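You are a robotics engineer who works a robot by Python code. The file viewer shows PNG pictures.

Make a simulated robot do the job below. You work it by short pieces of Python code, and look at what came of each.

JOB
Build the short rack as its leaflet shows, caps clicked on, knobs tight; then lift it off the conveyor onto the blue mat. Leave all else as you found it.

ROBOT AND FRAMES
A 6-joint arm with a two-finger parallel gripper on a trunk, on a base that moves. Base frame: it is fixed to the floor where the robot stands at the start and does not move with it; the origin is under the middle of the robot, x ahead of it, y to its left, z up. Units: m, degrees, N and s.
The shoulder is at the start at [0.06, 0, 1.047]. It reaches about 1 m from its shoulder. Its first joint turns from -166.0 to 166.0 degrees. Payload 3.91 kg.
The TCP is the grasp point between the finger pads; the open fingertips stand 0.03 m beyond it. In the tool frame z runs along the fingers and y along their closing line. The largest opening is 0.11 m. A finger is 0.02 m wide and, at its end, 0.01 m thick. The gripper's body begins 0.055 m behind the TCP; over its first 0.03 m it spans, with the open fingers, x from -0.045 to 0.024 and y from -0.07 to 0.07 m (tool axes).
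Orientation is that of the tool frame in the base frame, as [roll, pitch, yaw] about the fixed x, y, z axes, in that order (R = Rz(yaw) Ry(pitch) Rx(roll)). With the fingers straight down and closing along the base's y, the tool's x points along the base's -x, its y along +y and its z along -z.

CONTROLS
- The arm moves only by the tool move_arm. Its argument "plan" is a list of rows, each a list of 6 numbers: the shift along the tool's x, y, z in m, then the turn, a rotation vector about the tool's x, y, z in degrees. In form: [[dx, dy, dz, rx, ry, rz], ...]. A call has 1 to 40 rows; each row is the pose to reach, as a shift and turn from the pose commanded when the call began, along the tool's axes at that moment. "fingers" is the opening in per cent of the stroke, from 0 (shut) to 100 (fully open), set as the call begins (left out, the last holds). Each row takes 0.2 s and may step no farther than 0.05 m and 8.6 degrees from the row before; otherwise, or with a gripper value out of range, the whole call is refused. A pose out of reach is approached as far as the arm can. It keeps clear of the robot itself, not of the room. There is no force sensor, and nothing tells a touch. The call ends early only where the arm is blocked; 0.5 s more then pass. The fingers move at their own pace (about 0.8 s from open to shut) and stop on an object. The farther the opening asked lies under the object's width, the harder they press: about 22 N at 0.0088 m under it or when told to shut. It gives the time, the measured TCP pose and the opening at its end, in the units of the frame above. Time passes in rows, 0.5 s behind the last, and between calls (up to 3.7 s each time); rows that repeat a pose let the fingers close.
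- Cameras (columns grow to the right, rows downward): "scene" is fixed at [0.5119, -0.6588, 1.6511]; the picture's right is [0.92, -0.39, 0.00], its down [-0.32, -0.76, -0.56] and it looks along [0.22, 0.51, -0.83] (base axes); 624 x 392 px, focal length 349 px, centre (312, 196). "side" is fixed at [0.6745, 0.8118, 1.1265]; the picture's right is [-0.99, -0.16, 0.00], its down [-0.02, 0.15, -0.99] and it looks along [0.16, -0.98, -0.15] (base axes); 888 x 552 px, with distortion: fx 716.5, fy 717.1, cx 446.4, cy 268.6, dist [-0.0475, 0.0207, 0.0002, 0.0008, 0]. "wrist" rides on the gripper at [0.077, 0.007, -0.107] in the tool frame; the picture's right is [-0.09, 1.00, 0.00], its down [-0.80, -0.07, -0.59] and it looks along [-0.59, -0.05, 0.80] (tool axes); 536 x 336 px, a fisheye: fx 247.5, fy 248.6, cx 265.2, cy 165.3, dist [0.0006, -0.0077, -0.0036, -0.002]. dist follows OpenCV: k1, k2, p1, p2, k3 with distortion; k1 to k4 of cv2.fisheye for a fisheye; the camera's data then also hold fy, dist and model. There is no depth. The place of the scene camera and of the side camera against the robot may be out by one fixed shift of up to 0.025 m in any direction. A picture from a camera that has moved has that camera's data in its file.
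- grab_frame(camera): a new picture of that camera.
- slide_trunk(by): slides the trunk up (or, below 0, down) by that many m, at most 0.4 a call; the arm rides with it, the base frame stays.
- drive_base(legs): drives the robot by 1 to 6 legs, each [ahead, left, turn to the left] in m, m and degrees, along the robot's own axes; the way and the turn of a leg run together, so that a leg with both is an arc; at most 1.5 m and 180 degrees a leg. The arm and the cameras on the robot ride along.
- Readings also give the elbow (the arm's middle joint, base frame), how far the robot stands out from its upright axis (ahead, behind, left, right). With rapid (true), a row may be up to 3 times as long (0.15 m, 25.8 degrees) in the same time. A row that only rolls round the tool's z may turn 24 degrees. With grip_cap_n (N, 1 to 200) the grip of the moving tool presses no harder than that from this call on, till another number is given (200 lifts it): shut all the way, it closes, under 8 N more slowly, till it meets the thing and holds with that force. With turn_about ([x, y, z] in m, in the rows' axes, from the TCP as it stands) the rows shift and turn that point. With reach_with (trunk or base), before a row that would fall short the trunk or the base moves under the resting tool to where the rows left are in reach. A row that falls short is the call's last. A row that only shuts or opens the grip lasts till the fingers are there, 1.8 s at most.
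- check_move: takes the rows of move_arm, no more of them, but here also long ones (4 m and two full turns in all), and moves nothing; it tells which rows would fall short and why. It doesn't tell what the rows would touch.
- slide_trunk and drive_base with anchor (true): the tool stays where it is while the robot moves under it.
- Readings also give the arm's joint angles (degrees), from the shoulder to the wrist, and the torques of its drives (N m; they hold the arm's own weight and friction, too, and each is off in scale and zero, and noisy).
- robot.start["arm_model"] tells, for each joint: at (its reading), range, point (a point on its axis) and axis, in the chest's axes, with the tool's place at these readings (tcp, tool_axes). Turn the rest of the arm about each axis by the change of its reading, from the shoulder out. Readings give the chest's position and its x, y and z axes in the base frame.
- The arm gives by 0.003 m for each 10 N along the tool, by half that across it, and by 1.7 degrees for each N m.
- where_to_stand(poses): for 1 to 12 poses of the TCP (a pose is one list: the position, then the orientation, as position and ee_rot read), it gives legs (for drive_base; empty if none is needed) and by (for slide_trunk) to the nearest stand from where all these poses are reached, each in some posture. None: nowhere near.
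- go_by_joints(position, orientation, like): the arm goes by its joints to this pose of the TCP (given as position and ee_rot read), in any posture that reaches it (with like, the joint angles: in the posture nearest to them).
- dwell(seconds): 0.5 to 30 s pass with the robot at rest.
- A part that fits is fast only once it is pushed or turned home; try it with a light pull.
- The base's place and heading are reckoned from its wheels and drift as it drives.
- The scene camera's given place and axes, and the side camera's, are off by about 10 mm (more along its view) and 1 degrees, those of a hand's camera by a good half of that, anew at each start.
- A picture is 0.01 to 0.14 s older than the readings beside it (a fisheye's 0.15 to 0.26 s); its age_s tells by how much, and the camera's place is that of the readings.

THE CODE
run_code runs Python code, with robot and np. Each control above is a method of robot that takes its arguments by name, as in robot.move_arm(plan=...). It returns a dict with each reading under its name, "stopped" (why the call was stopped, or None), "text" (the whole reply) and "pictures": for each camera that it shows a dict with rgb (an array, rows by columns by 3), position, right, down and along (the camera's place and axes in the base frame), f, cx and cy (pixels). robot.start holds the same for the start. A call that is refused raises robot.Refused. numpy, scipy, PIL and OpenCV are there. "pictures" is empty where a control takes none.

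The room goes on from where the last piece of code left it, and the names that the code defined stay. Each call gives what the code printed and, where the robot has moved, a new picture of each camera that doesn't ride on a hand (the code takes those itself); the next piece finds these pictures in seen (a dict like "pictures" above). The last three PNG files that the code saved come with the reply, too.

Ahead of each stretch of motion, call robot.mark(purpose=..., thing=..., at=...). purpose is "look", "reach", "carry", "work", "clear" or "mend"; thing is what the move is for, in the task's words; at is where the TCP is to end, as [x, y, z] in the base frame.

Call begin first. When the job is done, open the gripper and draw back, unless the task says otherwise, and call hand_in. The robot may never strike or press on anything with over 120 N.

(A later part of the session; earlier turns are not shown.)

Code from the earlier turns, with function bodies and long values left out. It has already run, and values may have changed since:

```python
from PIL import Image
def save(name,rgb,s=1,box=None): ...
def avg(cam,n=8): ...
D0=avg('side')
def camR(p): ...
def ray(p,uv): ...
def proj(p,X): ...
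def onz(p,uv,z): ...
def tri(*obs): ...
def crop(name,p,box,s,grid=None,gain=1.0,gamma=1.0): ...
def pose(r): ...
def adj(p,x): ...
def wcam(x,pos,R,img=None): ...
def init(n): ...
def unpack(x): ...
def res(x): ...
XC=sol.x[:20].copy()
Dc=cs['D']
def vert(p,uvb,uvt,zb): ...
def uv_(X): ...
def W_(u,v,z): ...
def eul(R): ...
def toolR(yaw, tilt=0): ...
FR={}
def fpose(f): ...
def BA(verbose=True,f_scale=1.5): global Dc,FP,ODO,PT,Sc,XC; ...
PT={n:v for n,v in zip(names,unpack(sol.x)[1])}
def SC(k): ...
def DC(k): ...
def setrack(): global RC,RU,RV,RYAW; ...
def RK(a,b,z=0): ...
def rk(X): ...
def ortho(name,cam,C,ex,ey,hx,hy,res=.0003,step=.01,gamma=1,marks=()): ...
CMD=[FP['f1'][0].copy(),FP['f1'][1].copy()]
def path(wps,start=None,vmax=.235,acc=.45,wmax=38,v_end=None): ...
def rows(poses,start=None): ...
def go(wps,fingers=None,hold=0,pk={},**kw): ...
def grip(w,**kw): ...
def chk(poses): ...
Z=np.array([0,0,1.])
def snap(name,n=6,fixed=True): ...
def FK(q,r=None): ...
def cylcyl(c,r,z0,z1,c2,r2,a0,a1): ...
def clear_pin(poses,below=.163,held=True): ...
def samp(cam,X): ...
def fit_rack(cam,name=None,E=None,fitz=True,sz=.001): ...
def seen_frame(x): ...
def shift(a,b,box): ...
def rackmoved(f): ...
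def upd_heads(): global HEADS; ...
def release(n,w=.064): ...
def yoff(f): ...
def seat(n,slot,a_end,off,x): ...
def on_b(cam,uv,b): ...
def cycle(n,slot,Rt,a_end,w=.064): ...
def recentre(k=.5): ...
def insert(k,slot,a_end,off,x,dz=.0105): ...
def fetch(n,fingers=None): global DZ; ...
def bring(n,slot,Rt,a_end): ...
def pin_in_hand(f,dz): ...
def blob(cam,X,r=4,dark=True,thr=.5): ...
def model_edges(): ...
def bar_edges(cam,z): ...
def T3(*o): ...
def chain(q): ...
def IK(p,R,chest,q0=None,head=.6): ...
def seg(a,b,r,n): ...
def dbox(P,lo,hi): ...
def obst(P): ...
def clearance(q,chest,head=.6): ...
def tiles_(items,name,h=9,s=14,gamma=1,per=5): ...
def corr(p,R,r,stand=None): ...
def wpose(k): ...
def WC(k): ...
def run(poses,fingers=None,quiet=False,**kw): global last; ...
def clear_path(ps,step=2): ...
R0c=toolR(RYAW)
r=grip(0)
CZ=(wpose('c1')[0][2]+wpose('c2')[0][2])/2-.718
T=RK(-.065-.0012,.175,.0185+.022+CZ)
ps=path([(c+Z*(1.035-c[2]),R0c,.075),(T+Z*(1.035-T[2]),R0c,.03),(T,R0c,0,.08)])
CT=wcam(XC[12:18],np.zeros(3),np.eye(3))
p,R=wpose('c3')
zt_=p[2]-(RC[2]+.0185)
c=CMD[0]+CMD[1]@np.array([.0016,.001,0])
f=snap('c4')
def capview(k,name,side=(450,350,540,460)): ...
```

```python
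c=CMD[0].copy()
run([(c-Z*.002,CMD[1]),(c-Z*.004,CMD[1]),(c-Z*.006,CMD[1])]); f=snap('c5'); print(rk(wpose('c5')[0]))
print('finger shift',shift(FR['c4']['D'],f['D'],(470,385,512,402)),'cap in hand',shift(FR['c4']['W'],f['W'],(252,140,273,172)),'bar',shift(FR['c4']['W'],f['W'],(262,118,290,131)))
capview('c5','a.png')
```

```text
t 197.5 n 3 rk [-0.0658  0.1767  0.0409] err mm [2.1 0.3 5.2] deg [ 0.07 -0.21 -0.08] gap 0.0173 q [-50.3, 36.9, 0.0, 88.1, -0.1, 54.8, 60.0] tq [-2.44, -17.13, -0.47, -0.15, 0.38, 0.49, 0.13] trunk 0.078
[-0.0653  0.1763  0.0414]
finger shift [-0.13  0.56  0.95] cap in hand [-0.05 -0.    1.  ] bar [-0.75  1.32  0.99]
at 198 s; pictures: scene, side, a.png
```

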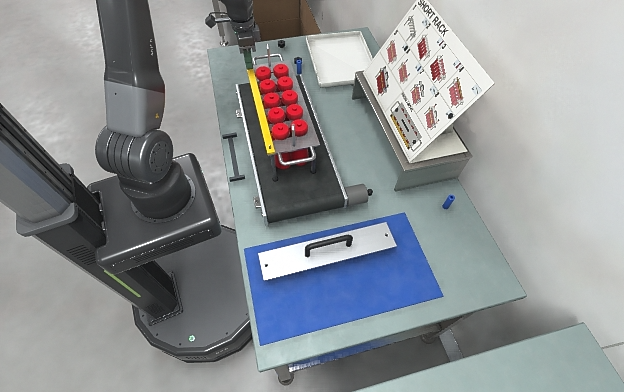

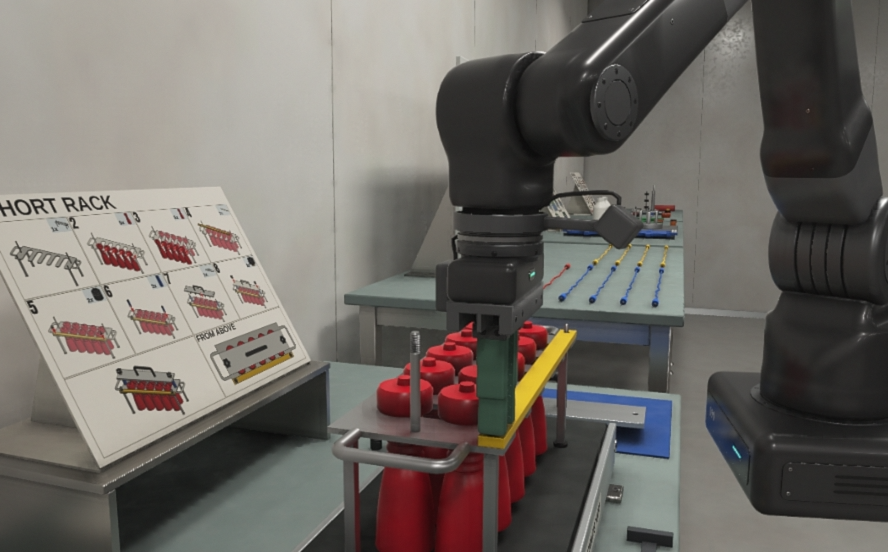

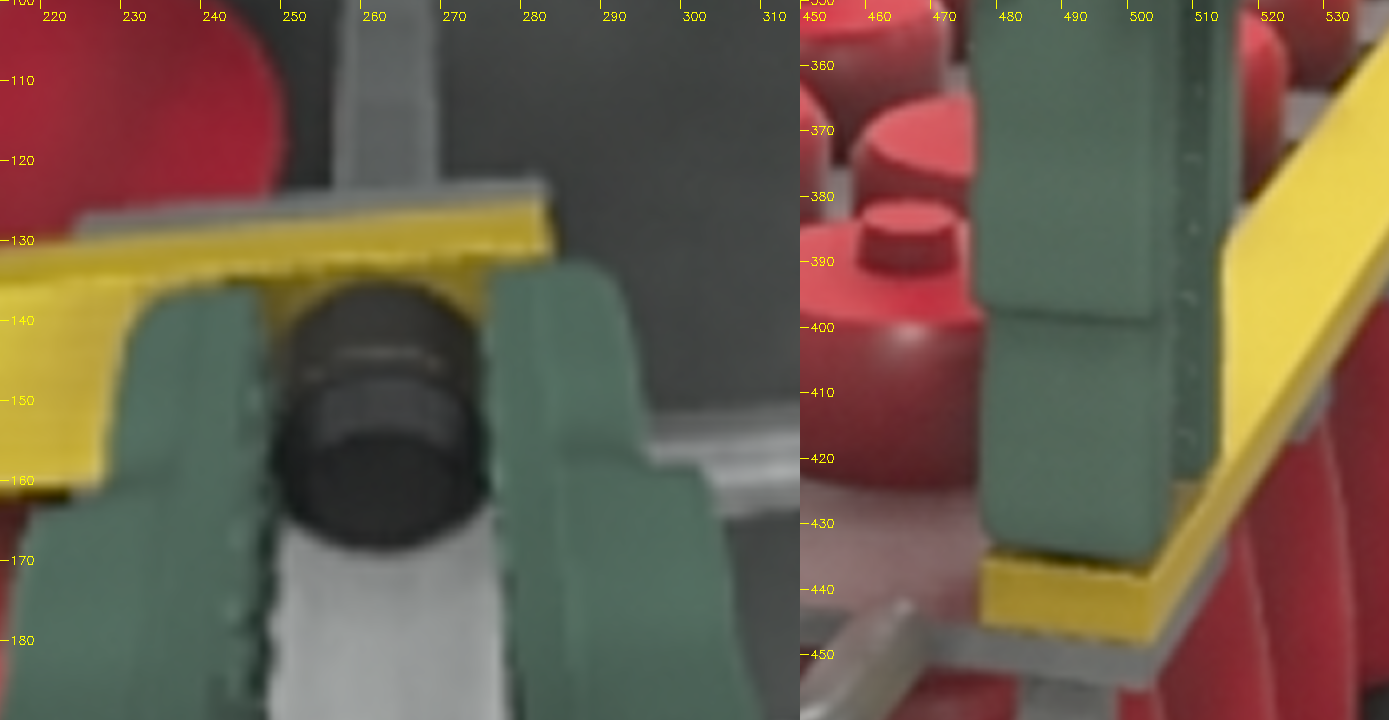

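```python
c=CMD[0].copy()
run([(c-Z*.002,CMD[1]),(c-Z*.0035,CMD[1])]); f=snap('c6'); print(rk(wpose('c6')[0]))
print('finger shift',shift(FR['c5']['D'],f['D'],(470,385,512,402)),'cap in hand',shift(FR['c5']['W'],f['W'],(252,140,273,172)),'bar',shift(FR['c5']['W'],f['W'],(262,118,290,131)))
capview('c6','a.png'); rackmoved(f)
```

```text
t 198.2 n 2 rk [-0.0664  0.1767  0.0395] err mm [1.5 0.4 7.3] deg [-0.03 -0.2  -0.08] gap 0.0174 q [-50.3, 37.1, 0.0, 88.2, -0.2, 54.6, 60.1] tq [-2.73, -15.25, -0.73, -1.07, 0.5, -0.24, 0.15] trunk 0.078
[-0.066   0.1766  0.04  ]
finger shift [-0.02  0.49  0.92] cap in hand [0.24 1.11 0.99] bar [0.12 0.81 0.99]
rack shift px: legL [ 0.21 -5.59  0.94] footR [-0.02 -0.05  0.98] scene handleR [0.09 0.03 0.99] scene foot [ 0.11 -0.01  0.86]
at 198 s; pictures: scene, side, a.png
```

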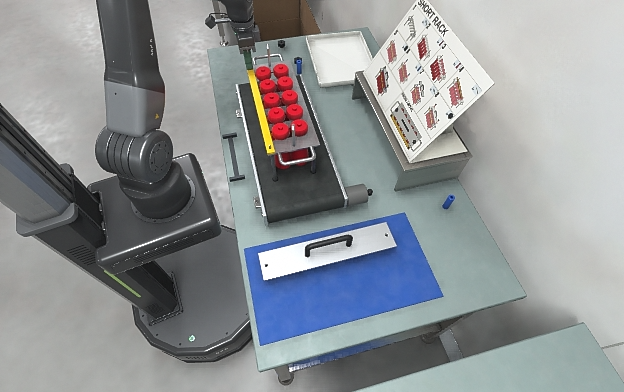

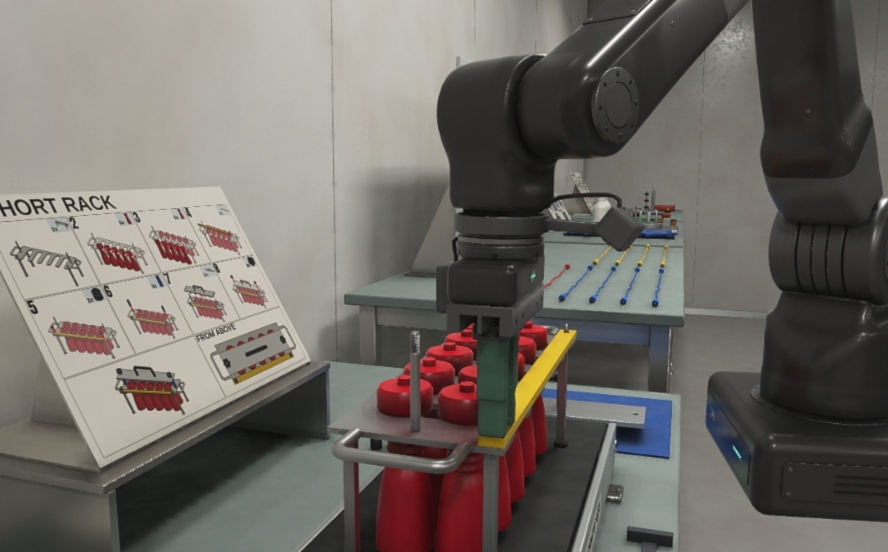

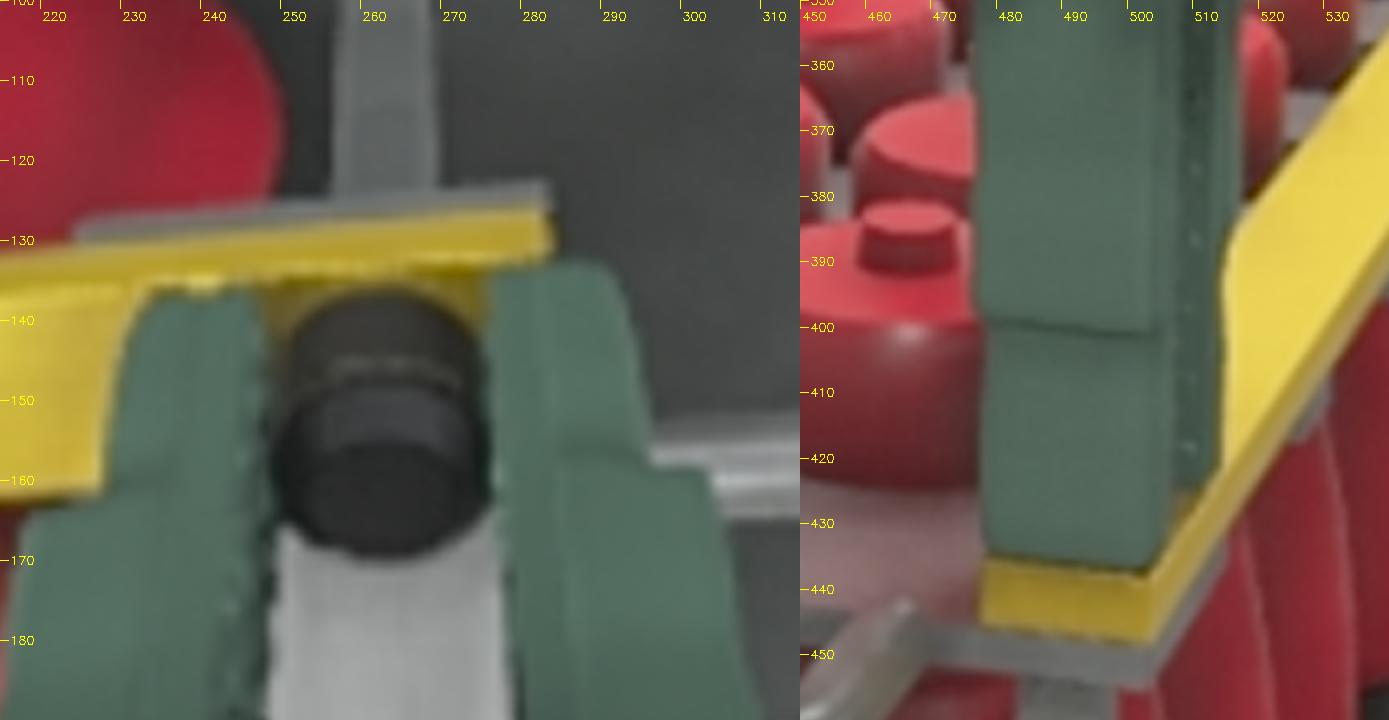

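```python
c=CMD[0].copy()
run([(c+Z*z,CMD[1]) for z in(.006,.007,.007,.009,.011,.013)],0,grip_cap_n=4); f=snap('c7'); print(rk(wpose('c7')[0]))
print('cap in hand',shift(FR['c6']['W'],f['W'],(252,140,273,172)),'bar',shift(FR['c6']['W'],f['W'],(262,118,290,131)))
capview('c7','a.png'); rackmoved(f)
```

```text
t 199.7 n 6 rk [-0.066   0.1758  0.0414] err mm [ 1.8 -0.5 -3.8] deg [-0.03 -0.2  -0.08] gap 0.0177 q [-50.4, 36.6, 0.0, 88.5, -0.2, 54.7, 60.2] tq [-1.72, -33.24, -0.23, -7.53, -1.29, 0.72, 0.14] trunk 0.078
[-0.0666  0.1764  0.0415]
cap in hand [-0.02  1.07  0.99] bar [0.27 0.85 0.99]
rack shift px: legL [ 0.37 -5.95  0.94] footR [-0.03 -0.07  0.98] scene handleR [0.04 0.04 0.99] scene foot [ 0.07 -0.04  0.86]
at 200 s; pictures: scene, side, a.png
```

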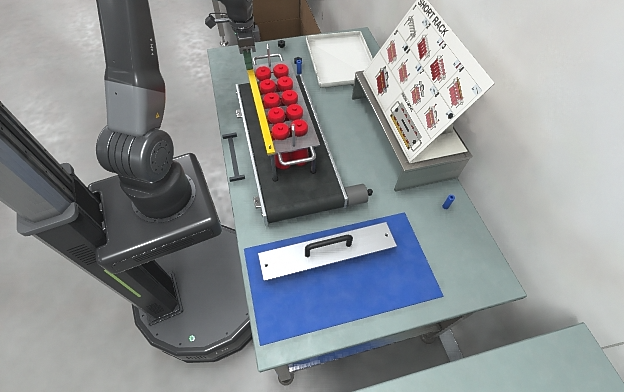

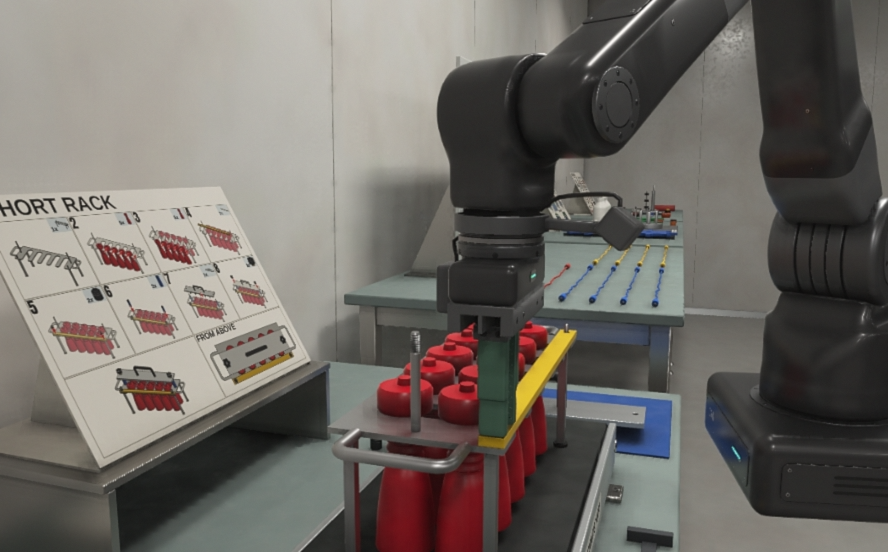

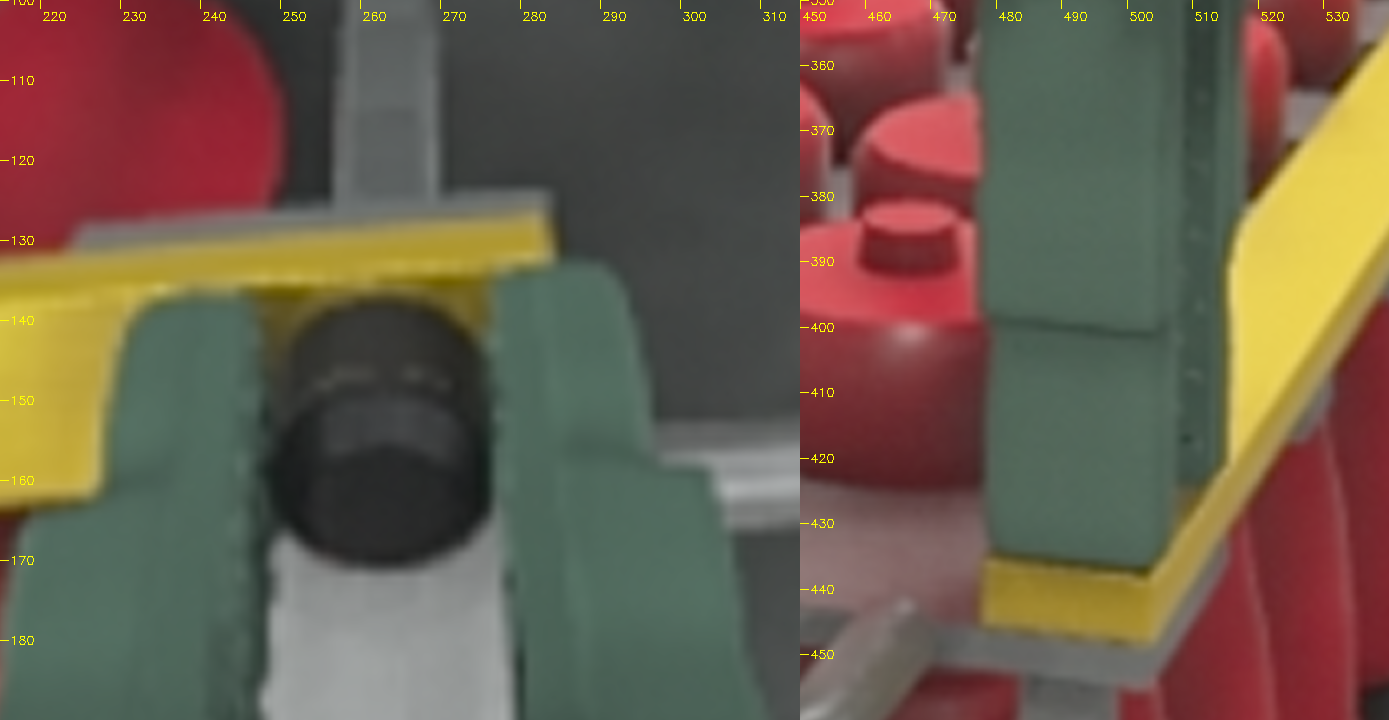

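```python
c=CMD[0].copy()
run([(c+Z*z,CMD[1]) for z in(.0015,.003)]); f=snap('c8'); print(rk(wpose('c8')[0]))
print('cap in hand',shift(FR['c7']['W'],f['W'],(252,140,273,172)),'bar',shift(FR['c7']['W'],f['W'],(262,118,290,131)),'stud',shift(D0,f['D'],(404,326,426,350)))
capview('c8','a.png'); rackmoved(f)
```

```text
t 200.6 n 2 rk [-0.066   0.176   0.0476] err mm [ 1.8 -0.3 -0.6] deg [-0.03 -0.2  -0.08] gap 0.0173 q [-50.4, 36.1, 0.0, 88.2, -0.2, 55.4, 60.2] tq [-2.22, -27.49, -0.42, -7.54, -1.14, 0.2, 0.15] trunk 0.078
[-0.0663  0.1758  0.0475]
cap in hand [ 0.19 -2.97  0.98] bar [ 0.17 -4.74  0.99] stud [0.56 0.11 0.98]
rack shift px: legL [ 0.67 -5.28  0.95] footR [-0.03 -0.04  0.98] scene handleR [0.08 0.06 0.99] scene foot [0.11 0.02 0.86]
at 201 s; pictures: scene, side, a.png
```

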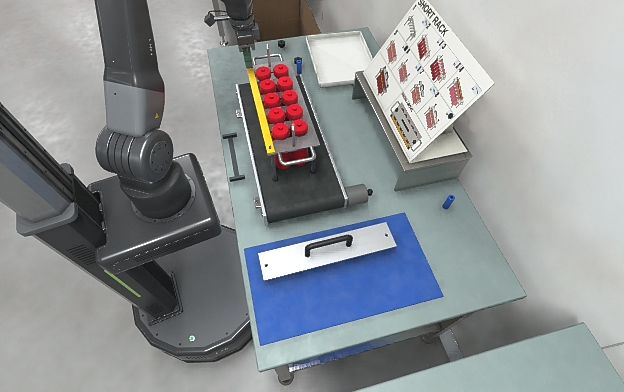

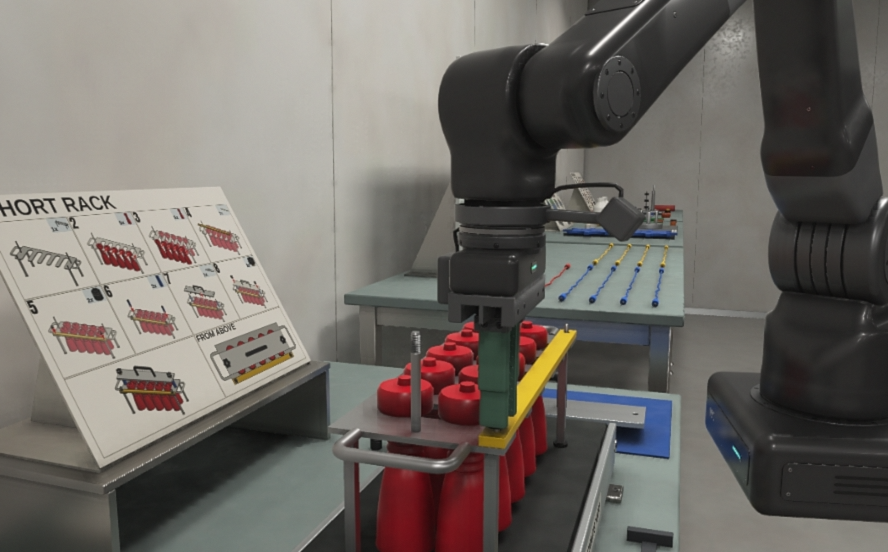

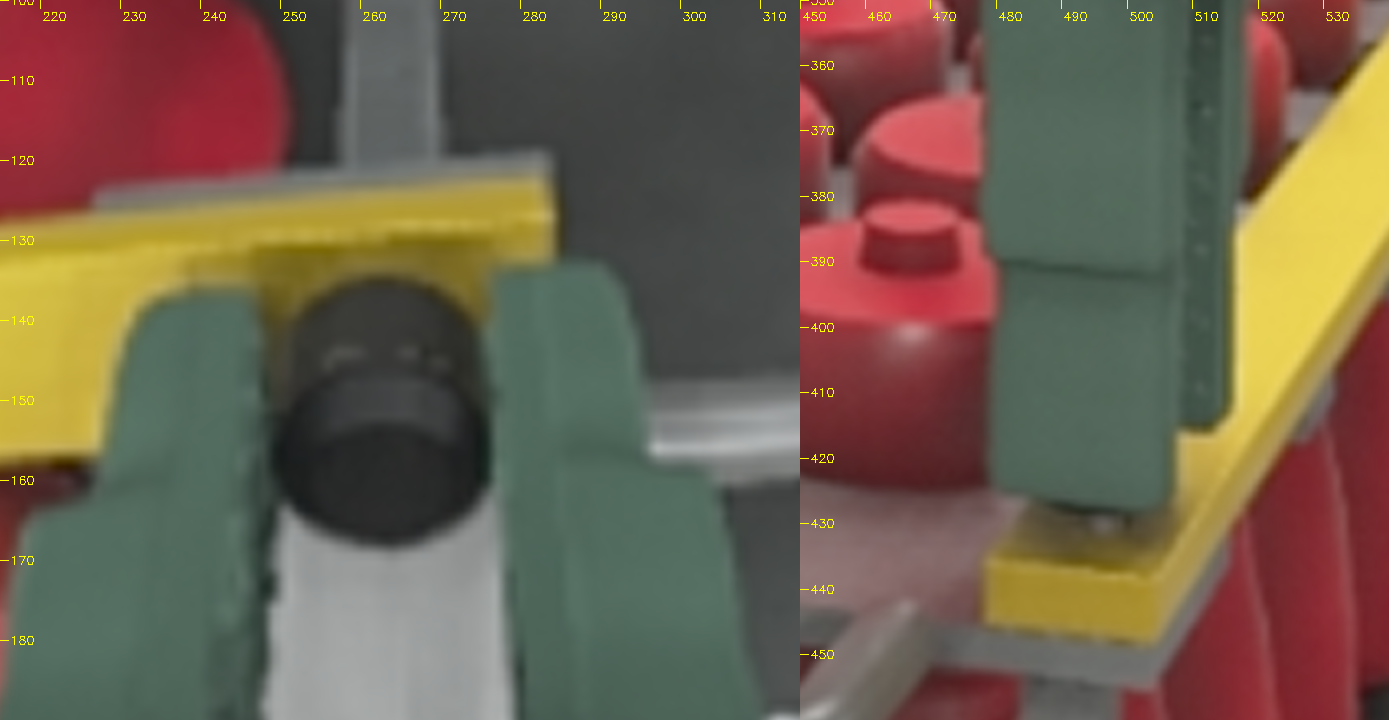

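```python
robot.mark(purpose='mend',thing='cap 1',at=RK(-.0655,.175,.042).round(4).tolist())
c=CMD[0].copy()
run([(c+Z*z,CMD[1]) for z in(0,.004,.010,.014)],0,grip_cap_n=200); f=snap('c9',10); print(rk(wpose('c9')[0]))
def vedge(rgb,cols,rows_,sign,ch=None):
    g=np.asarray(rgb,float); g=(g.mean(2) if ch is None else g@np.array(ch))[:,cols[0]:cols[1]].mean(1); G=sign*np.gradient(g)
    j=rows_[0]+np.argmax(G[rows_[0]:rows_[1]]); w=np.clip(G[j-1:j+2],0,None); return float((w*np.arange(j-1,j+2)).sum()/w.sum())
def caprel(k):
    rgb=FR[k]['W']['rgb']; far=vedge(rgb,(260,266),(162,178),1); near=vedge(rgb,(260,266),(131,141),-1,(1,0,0)); bar=vedge(rgb,(256,268),(112,131),-1,(-.5,-.5,1))
    return round(far,2),round(near,2),round(bar,2),round(far-bar,2)
for k in('c4','c5','c6','c7','c8','c9'): print(k,caprel(k),rk(wpose(k)[0]))
capview('c9','a.png')
```

```text
t 201.6 n 4 rk [-0.068   0.1764  0.0618] err mm [-0.1  0.4 -0.4] deg [-0.15 -0.28 -0.18] gap 0.0173 q [-50.5, 34.9, 0.0, 87.4, -0.2, 57.6, 60.3] tq [-2.13, -27.36, -0.62, -8.24, -1.23, 0.13, 0.17] trunk 0.078
[-0.0675  0.1762  0.0621]
c4 (169.14, 131.91, 125.89, 43.25) [-0.065   0.1751  0.0435]
c5 (169.11, 133.25, 126.98, 42.13) [-0.0653  0.1763  0.0414]
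c6 (170.19, 135.04, 127.92, 42.26) [-0.066   0.1766  0.04  ]
c7 (171.17, 136.81, 128.91, 42.26) [-0.0666  0.1764  0.0415]
c8 (168.74, 134.18, 123.98, 44.76) [-0.0663  0.1758  0.0475]
c9 (168.75, 134.44, 117.06, 51.69) [-0.0675  0.1762  0.0621]
at 202 s; pictures: scene, side, a.png
```

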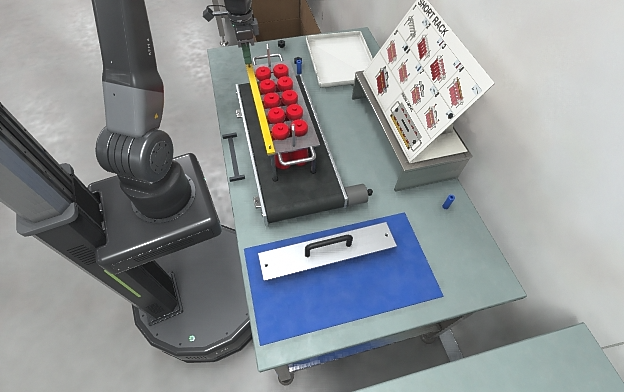

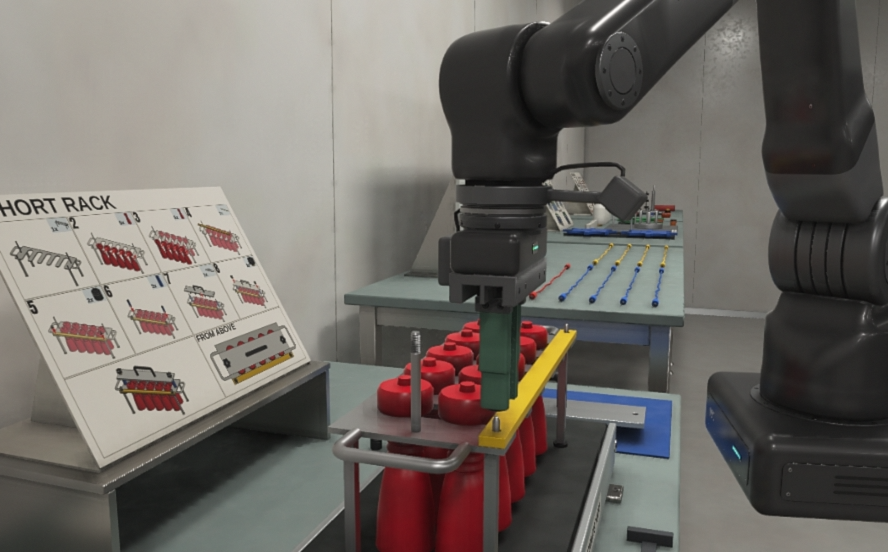

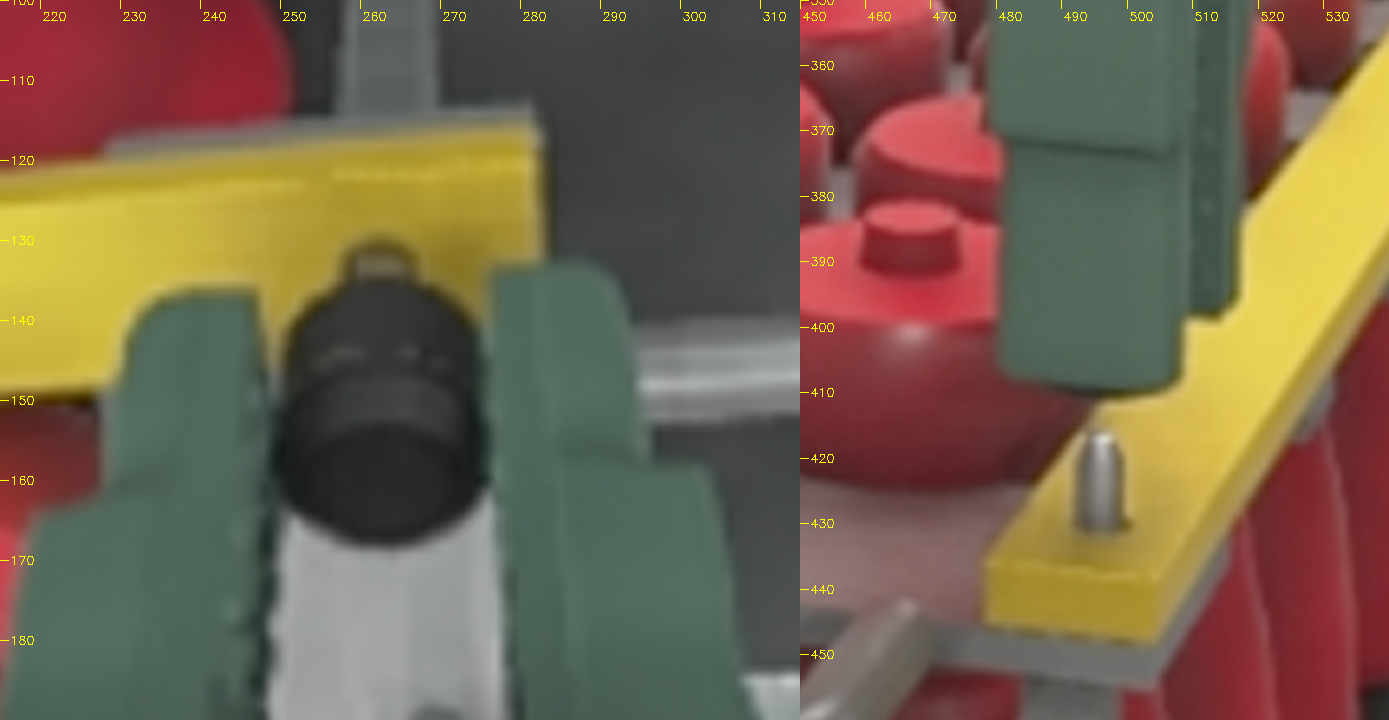

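```python
c=CMD[0]+RU*.001-RV*.0004
def at_z(z): q=c.copy(); q[2]=RC[2]+z; return q
robot.mark(purpose='work',thing='cap 1',at=at_z(.042).round(4).tolist())
go([(at_z(.058),None,.002,.04),(at_z(.0432),None,0,.025)]); snap('c10',10); print(caprel('c10'))
for i,z in enumerate((.0408,.0384,.036)):
    run([(at_z(z),CMD[1])]); k='c%d'%(11+i); snap(k,10); print(k,z,caprel(k),rk(wpose(k)[0]))
Image.fromarray(np.hstack([crop(None,FR['c%d'%i]['D'],(470,400,520,455),7,10,gamma=.6) for i in(10,11,12,13)])).save('a.png')
Image.fromarray(np.hstack([crop(None,FR['c%d'%i]['W'],(238,118,288,178),7,10,gamma=.6) for i in(10,11,12,13)])).save('b.png')
```

```text
t 202.9 n 4 rk [-0.0666  0.1765  0.0454] err mm [0.3 0.9 2.2] deg [-0.16 -0.38 -0.18] gap 0.0173 q [-50.5, 36.5, 0.0, 88.2, -0.3, 55.1, 60.3] tq [-2.18, -24.88, -0.73, -5.71, -0.66, -0.03, 0.13] trunk 0.078
(168.75, 134.12, 125.05, 43.7)
t 203.3 n 1 rk [-0.068   0.1764  0.0451] err mm [-1.1  1.   4.3] deg [-0.05 -0.3   0.02] gap 0.0173 q [-50.4, 36.6, 0.0, 88.3, -0.3, 54.8, 60.2] tq [-1.47, -22.38, -0.43, -3.99, -0.6, 0.13, 0.13] trunk 0.078
c11 0.0408 (168.75, 132.0, 125.95, 42.8) [-0.0667  0.1769  0.0444]
t 203.6 n 1 rk [-0.068   0.1765  0.045 ] err mm [-1.1  1.1  6.6] deg [-0.15 -0.28  0.02] gap 0.0173 q [-50.4, 36.7, 0.0, 88.2, -0.3, 54.9, 60.3] tq [-1.96, -18.12, -0.41, -3.5, -0.33, -0.41, 0.11] trunk 0.078
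c12 0.0384 (168.75, 133.95, 126.11, 42.64) [-0.0667  0.1769  0.0443]
t 204.0 n 1 rk [-0.068   0.1765  0.0449] err mm [-1.1  1.1  8.9] deg [-0.06 -0.39 -0.08] gap 0.0173 q [-50.5, 36.7, 0.0, 88.2, -0.4, 54.8, 60.3] tq [-1.92, -15.39, -0.28, -1.76, -0.02, -0.42, 0.17] trunk 0.078
c13 0.036 (168.75, 133.94, 126.12, 42.64) [-0.0667  0.1769  0.0442]
at 204 s; pictures: scene, side, a.png, b.png
```

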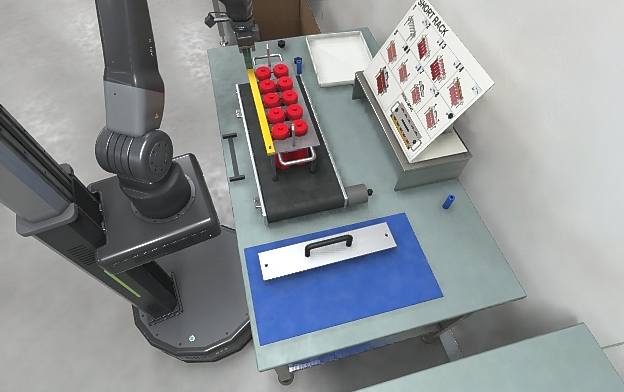

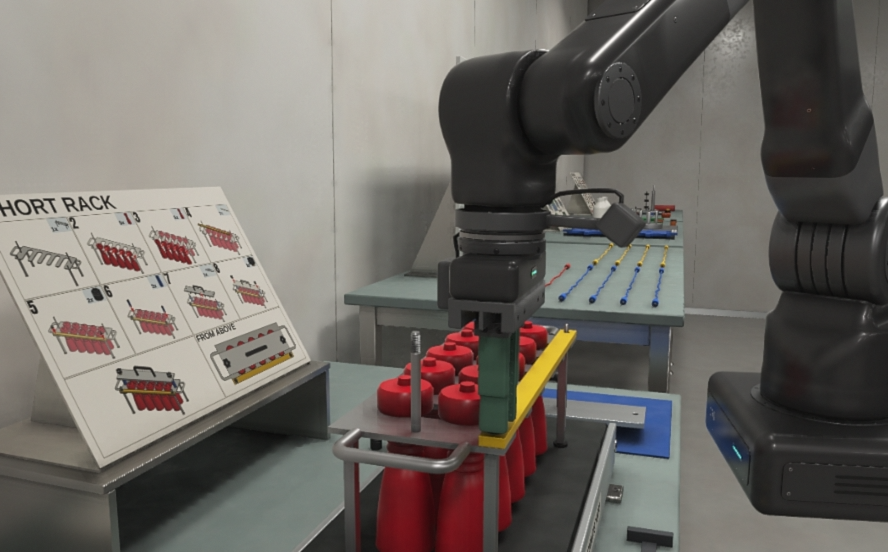

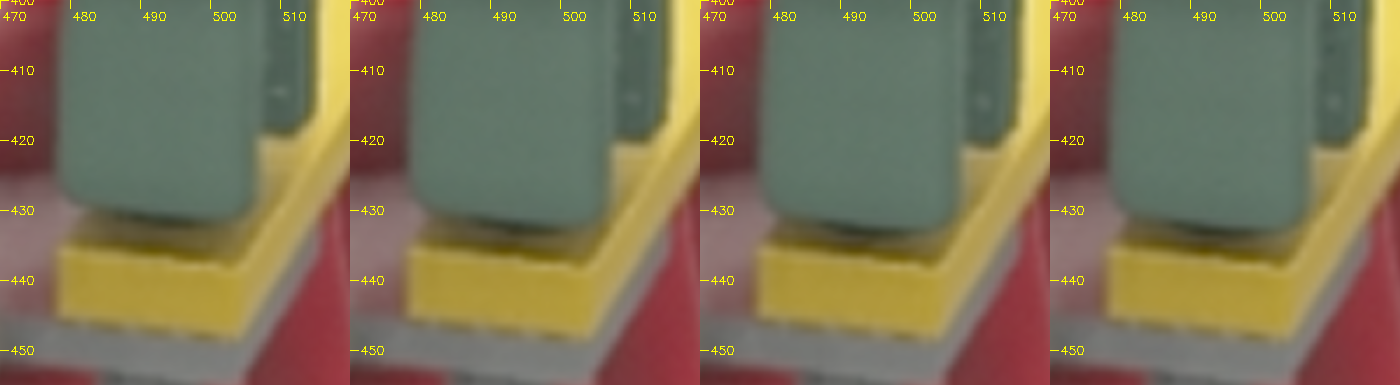

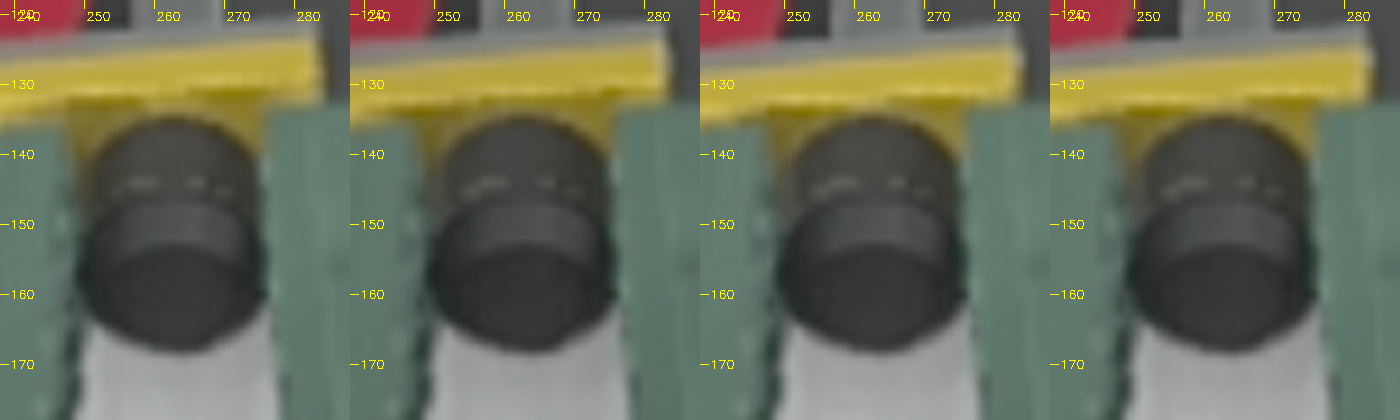

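```python
run([(at_z(z),CMD[1]) for z in(.041,.0445,.0463)]); snap('c14',10); print(caprel('c14'),rk(wpose('c14')[0]))
Image.fromarray(np.hstack([crop(None,FR['c%d'%i]['D'],(470,400,520,455),10,10,gamma=.6) for i in(13,14)])).save('a.png')
```

```text
t 204.8 n 3 rk [-0.0679  0.1764  0.0449] err mm [-1.   1.  -1.4] deg [ 0.07 -0.21 -0.18] gap 0.0173 q [-50.3, 36.4, 0.0, 88.4, -0.1, 54.9, 60.1] tq [-1.37, -32.91, -0.5, -8.0, -1.93, 0.6, 0.14] trunk 0.078
(168.82, 133.94, 126.12, 42.7) [-0.067   0.1763  0.0442]
at 205 s; pictures: scene, side, a.png
```

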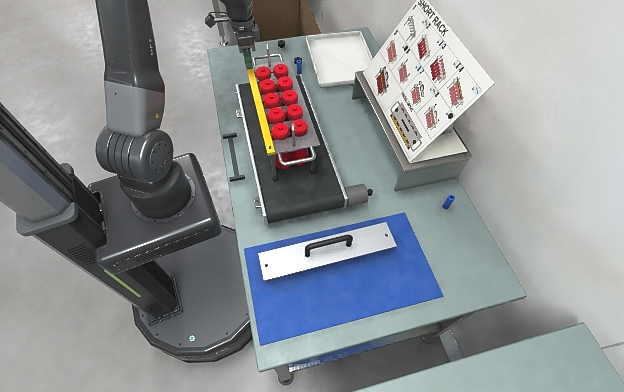

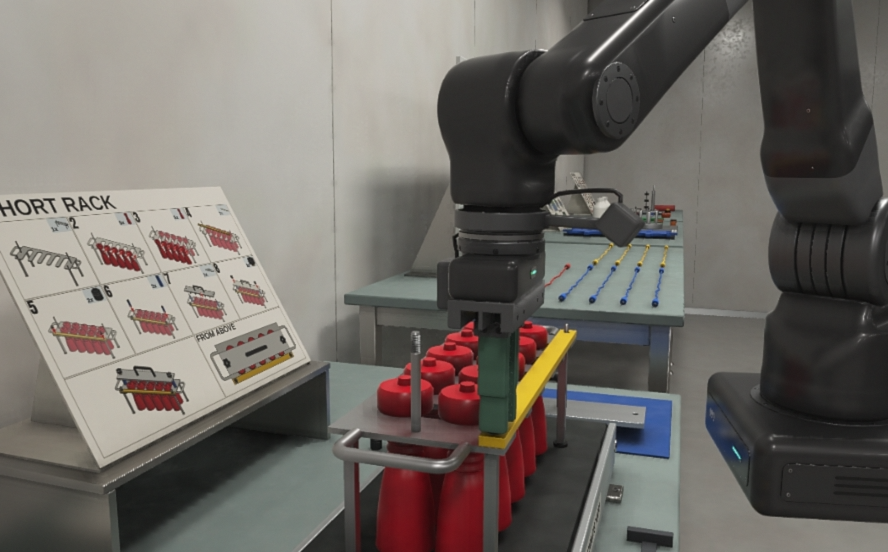

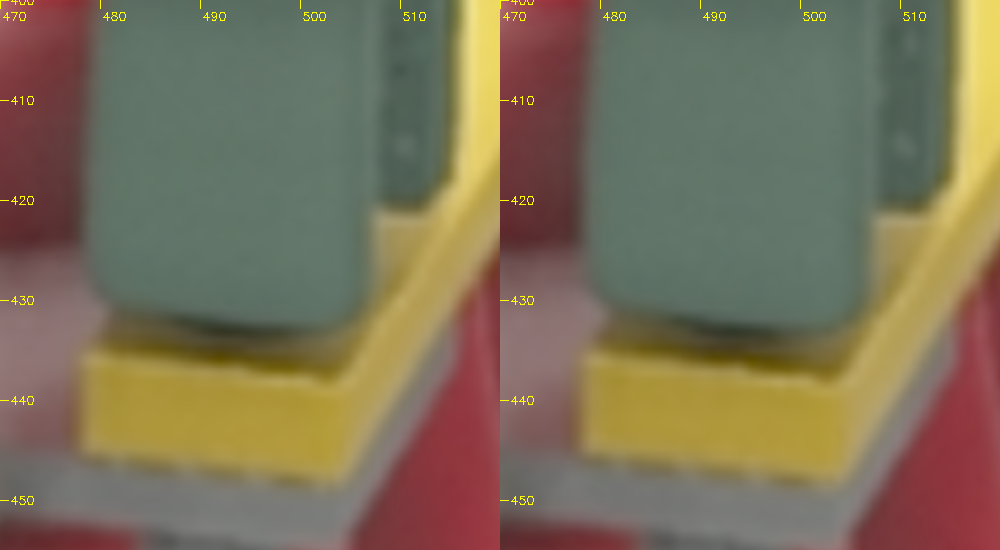

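```python
robot.mark(purpose='clear',thing='cap 1',at=CMD[0].round(4).tolist())
grip(.034,quiet=True)
CAP2=onz(WC('c1'),(175.2,157.3),.7278)[0]; CAP1s=onz(WC('c1'),(262.3,152.7),.7278)[0]; print(CAP2,PT['cap2'],CAP1s,PT['cap1'])
G=PT['cap2']+RU*.0008; G[2]=.7535; c=CMD[0].copy()
ps=path([(c+Z*(1.035-c[2]),R0c,.04),(G+Z*(1.035-G[2]),R0c,.075),(G+Z*.025,R0c,0),(G,R0c,0,.05)]); print(chk(ps),clear_path(ps))
robot.mark(purpose='reach',thing='cap 2',at=G.round(4).tolist())
run(ps); f=snap('e1')
a=crop(None,f['W'],(200,90,330,200),6,10,gamma=.7); b=crop(None,f['D'],(460,390,540,456),10,10,gamma=.7); Image.fromarray(np.hstack([a,b])).save('a.png')
print(wpose('e1')[0]-G,proj(WC('e1'),[PT['cap2']]))
```

```text
[ 0.9412 -0.2044  0.7278] [ 0.9418 -0.2047  0.7278] [ 0.9527 -0.1454  0.7278] [ 0.953  -0.1453  0.7278]
every row is in reach [(0.02, ('hand', 'motor')), (0.033, ('hand', 'shelf')), (0.036, ('cam', 'rack'))]
t 211.2 n 22 rk [ 0.2253 -0.2526 -0.1706] err mm [ 0.6 -0.6  1.8] deg [ 0.07 -0.21 -0.18] gap 0.0343 q [7.3, 67.5, 0.0, 69.5, 0.1, 42.8, 2.4] tq [-2.13, -39.97, -0.41, -5.51, -1.07, 0.13, 0.18] trunk 0.078
[ 0.0008 -0.0006  0.001 ] [[263.1488 148.0552]]
at 211 s; pictures: scene, side, a.png
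```

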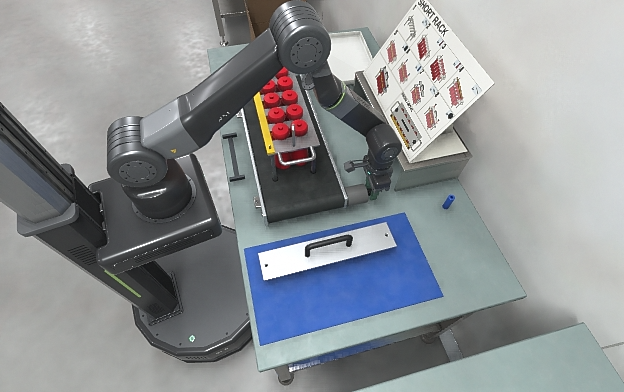

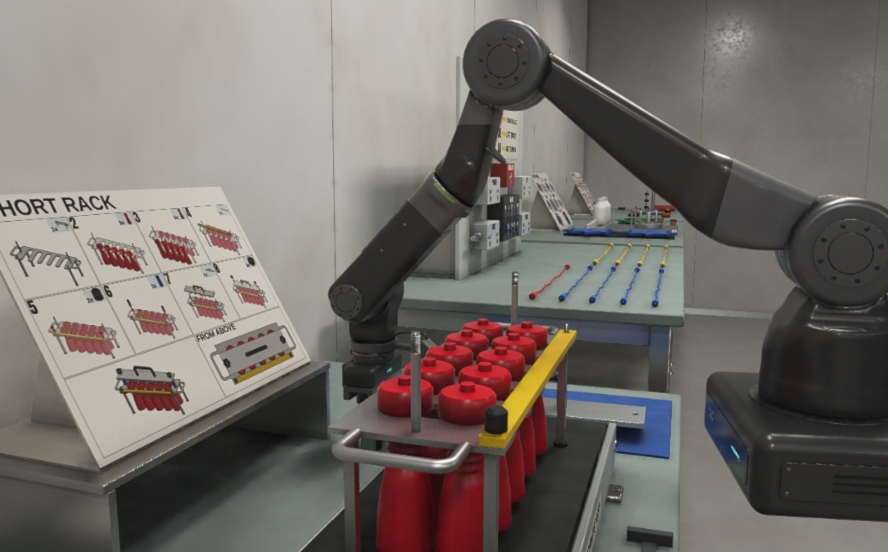

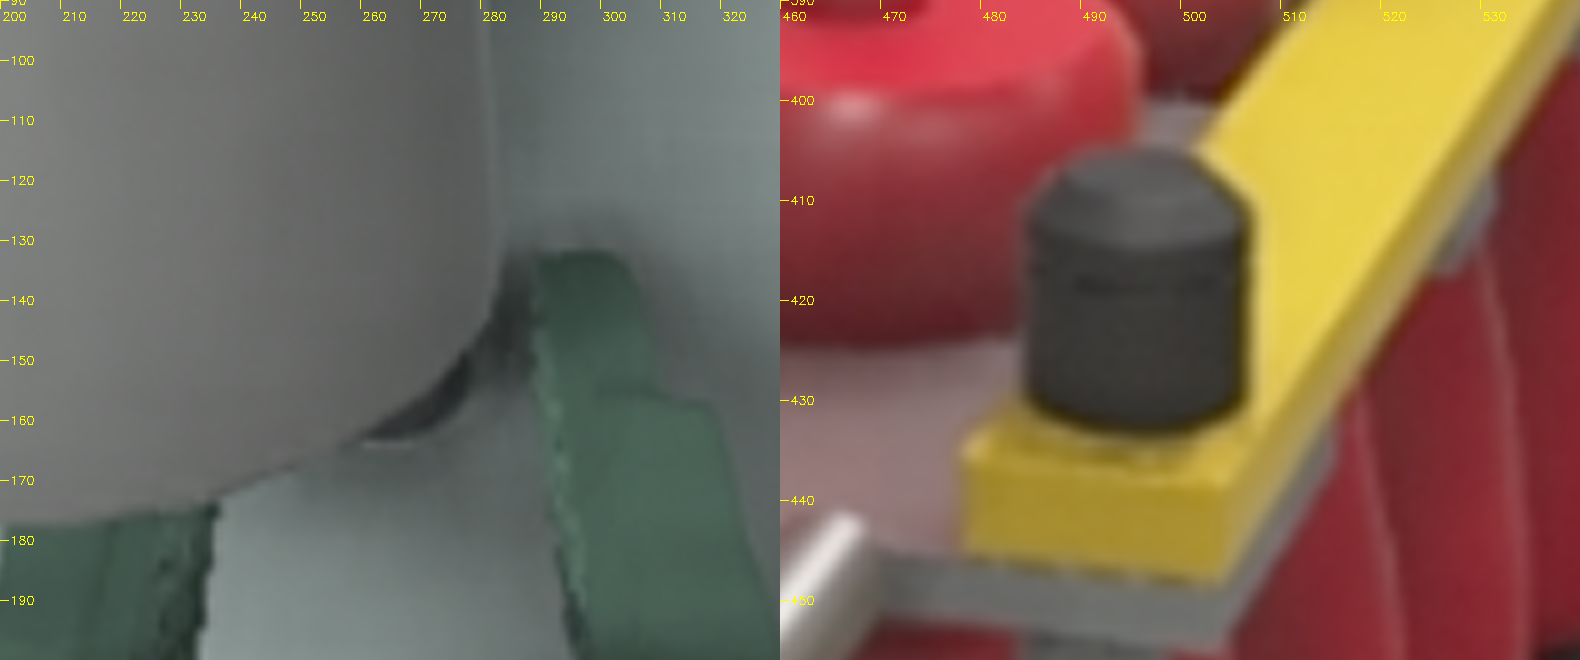

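```python
r=grip(0); f=snap('e2'); assert .013<r['finger_gap']<.02
c=CMD[0].copy(); T=RK(-.065+.002,-.175,.0185+.022+.036)
ps=path([(c+Z*(1.068-c[2]),R0c,.075),(T+Z*(1.068-T[2]),R0c,.035),(T,R0c,0,.10)]); print(chk(ps),clear_path(ps),[(rk(p)*1e3).round().tolist() for p,_ in ps])
robot.mark(purpose='carry',thing='cap 2',at=RK(-.065,-.175,.044).round(4).tolist())
run(ps); f=snap('e3',10)
crop('a.png',f['W'],(200,80,330,190),9,10,gamma=.7);
crop('b.png',f['D'],(530,270,600,350),12,10,gamma=.7);
```

```text
t 212.0 n 1 rk [ 0.2252 -0.2526 -0.1703] err mm [ 0.5 -0.5  2.1] deg [ 0.08 -0.11 -0.18] gap 0.0172 q [7.3, 67.5, 0.0, 69.5, 0.1, 42.8, 2.4] tq [-1.96, -39.11, -0.49, -5.52, -1.02, 0.06, 0.15] trunk 0.078
every row is in reach [(0.033, ('hand', 'motor')), (0.033, ('hand', 'shelf')), (0.036, ('cam', 'rack'))] [[225.0, -252.0, -160.0], [225.0, -252.0, -129.0], [225.0, -252.0, -84.0], [225.0, -252.0, -37.0], [225.0, -252.0, 10.0], [225.0, -252.0, 56.0], [219.0, -251.0, 102.0], [189.0, -243.0, 135.0], [145.0, -231.0, 142.0], [100.0, -219.0, 142.0], [55.0, -207.0, 142.0], [10.0, -195.0, 142.0], [-26.0, -185.0, 142.0], [-49.0, -179.0, 138.0], [-61.0, -176.0, 122.0], [-63.0, -175.0, 103.0], [-63.0, -175.0, 84.0], [-63.0, -175.0, 76.0]]
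t 216.1 n 18 rk [-0.0615 -0.175   0.0756] err mm [ 1.5 -0.2 -0.9] deg [ 0.07 -0.21 -0.18] gap 0.0172 q [-9.5, 13.7, 0.0, 116.0, 0.0, 50.1, 19.2] tq [-2.19, -13.96, -0.44, -6.06, -1.1, -0.02, 0.2] trunk 0.078
at 216 s; pictures: scene, side, a.png, b.png
```

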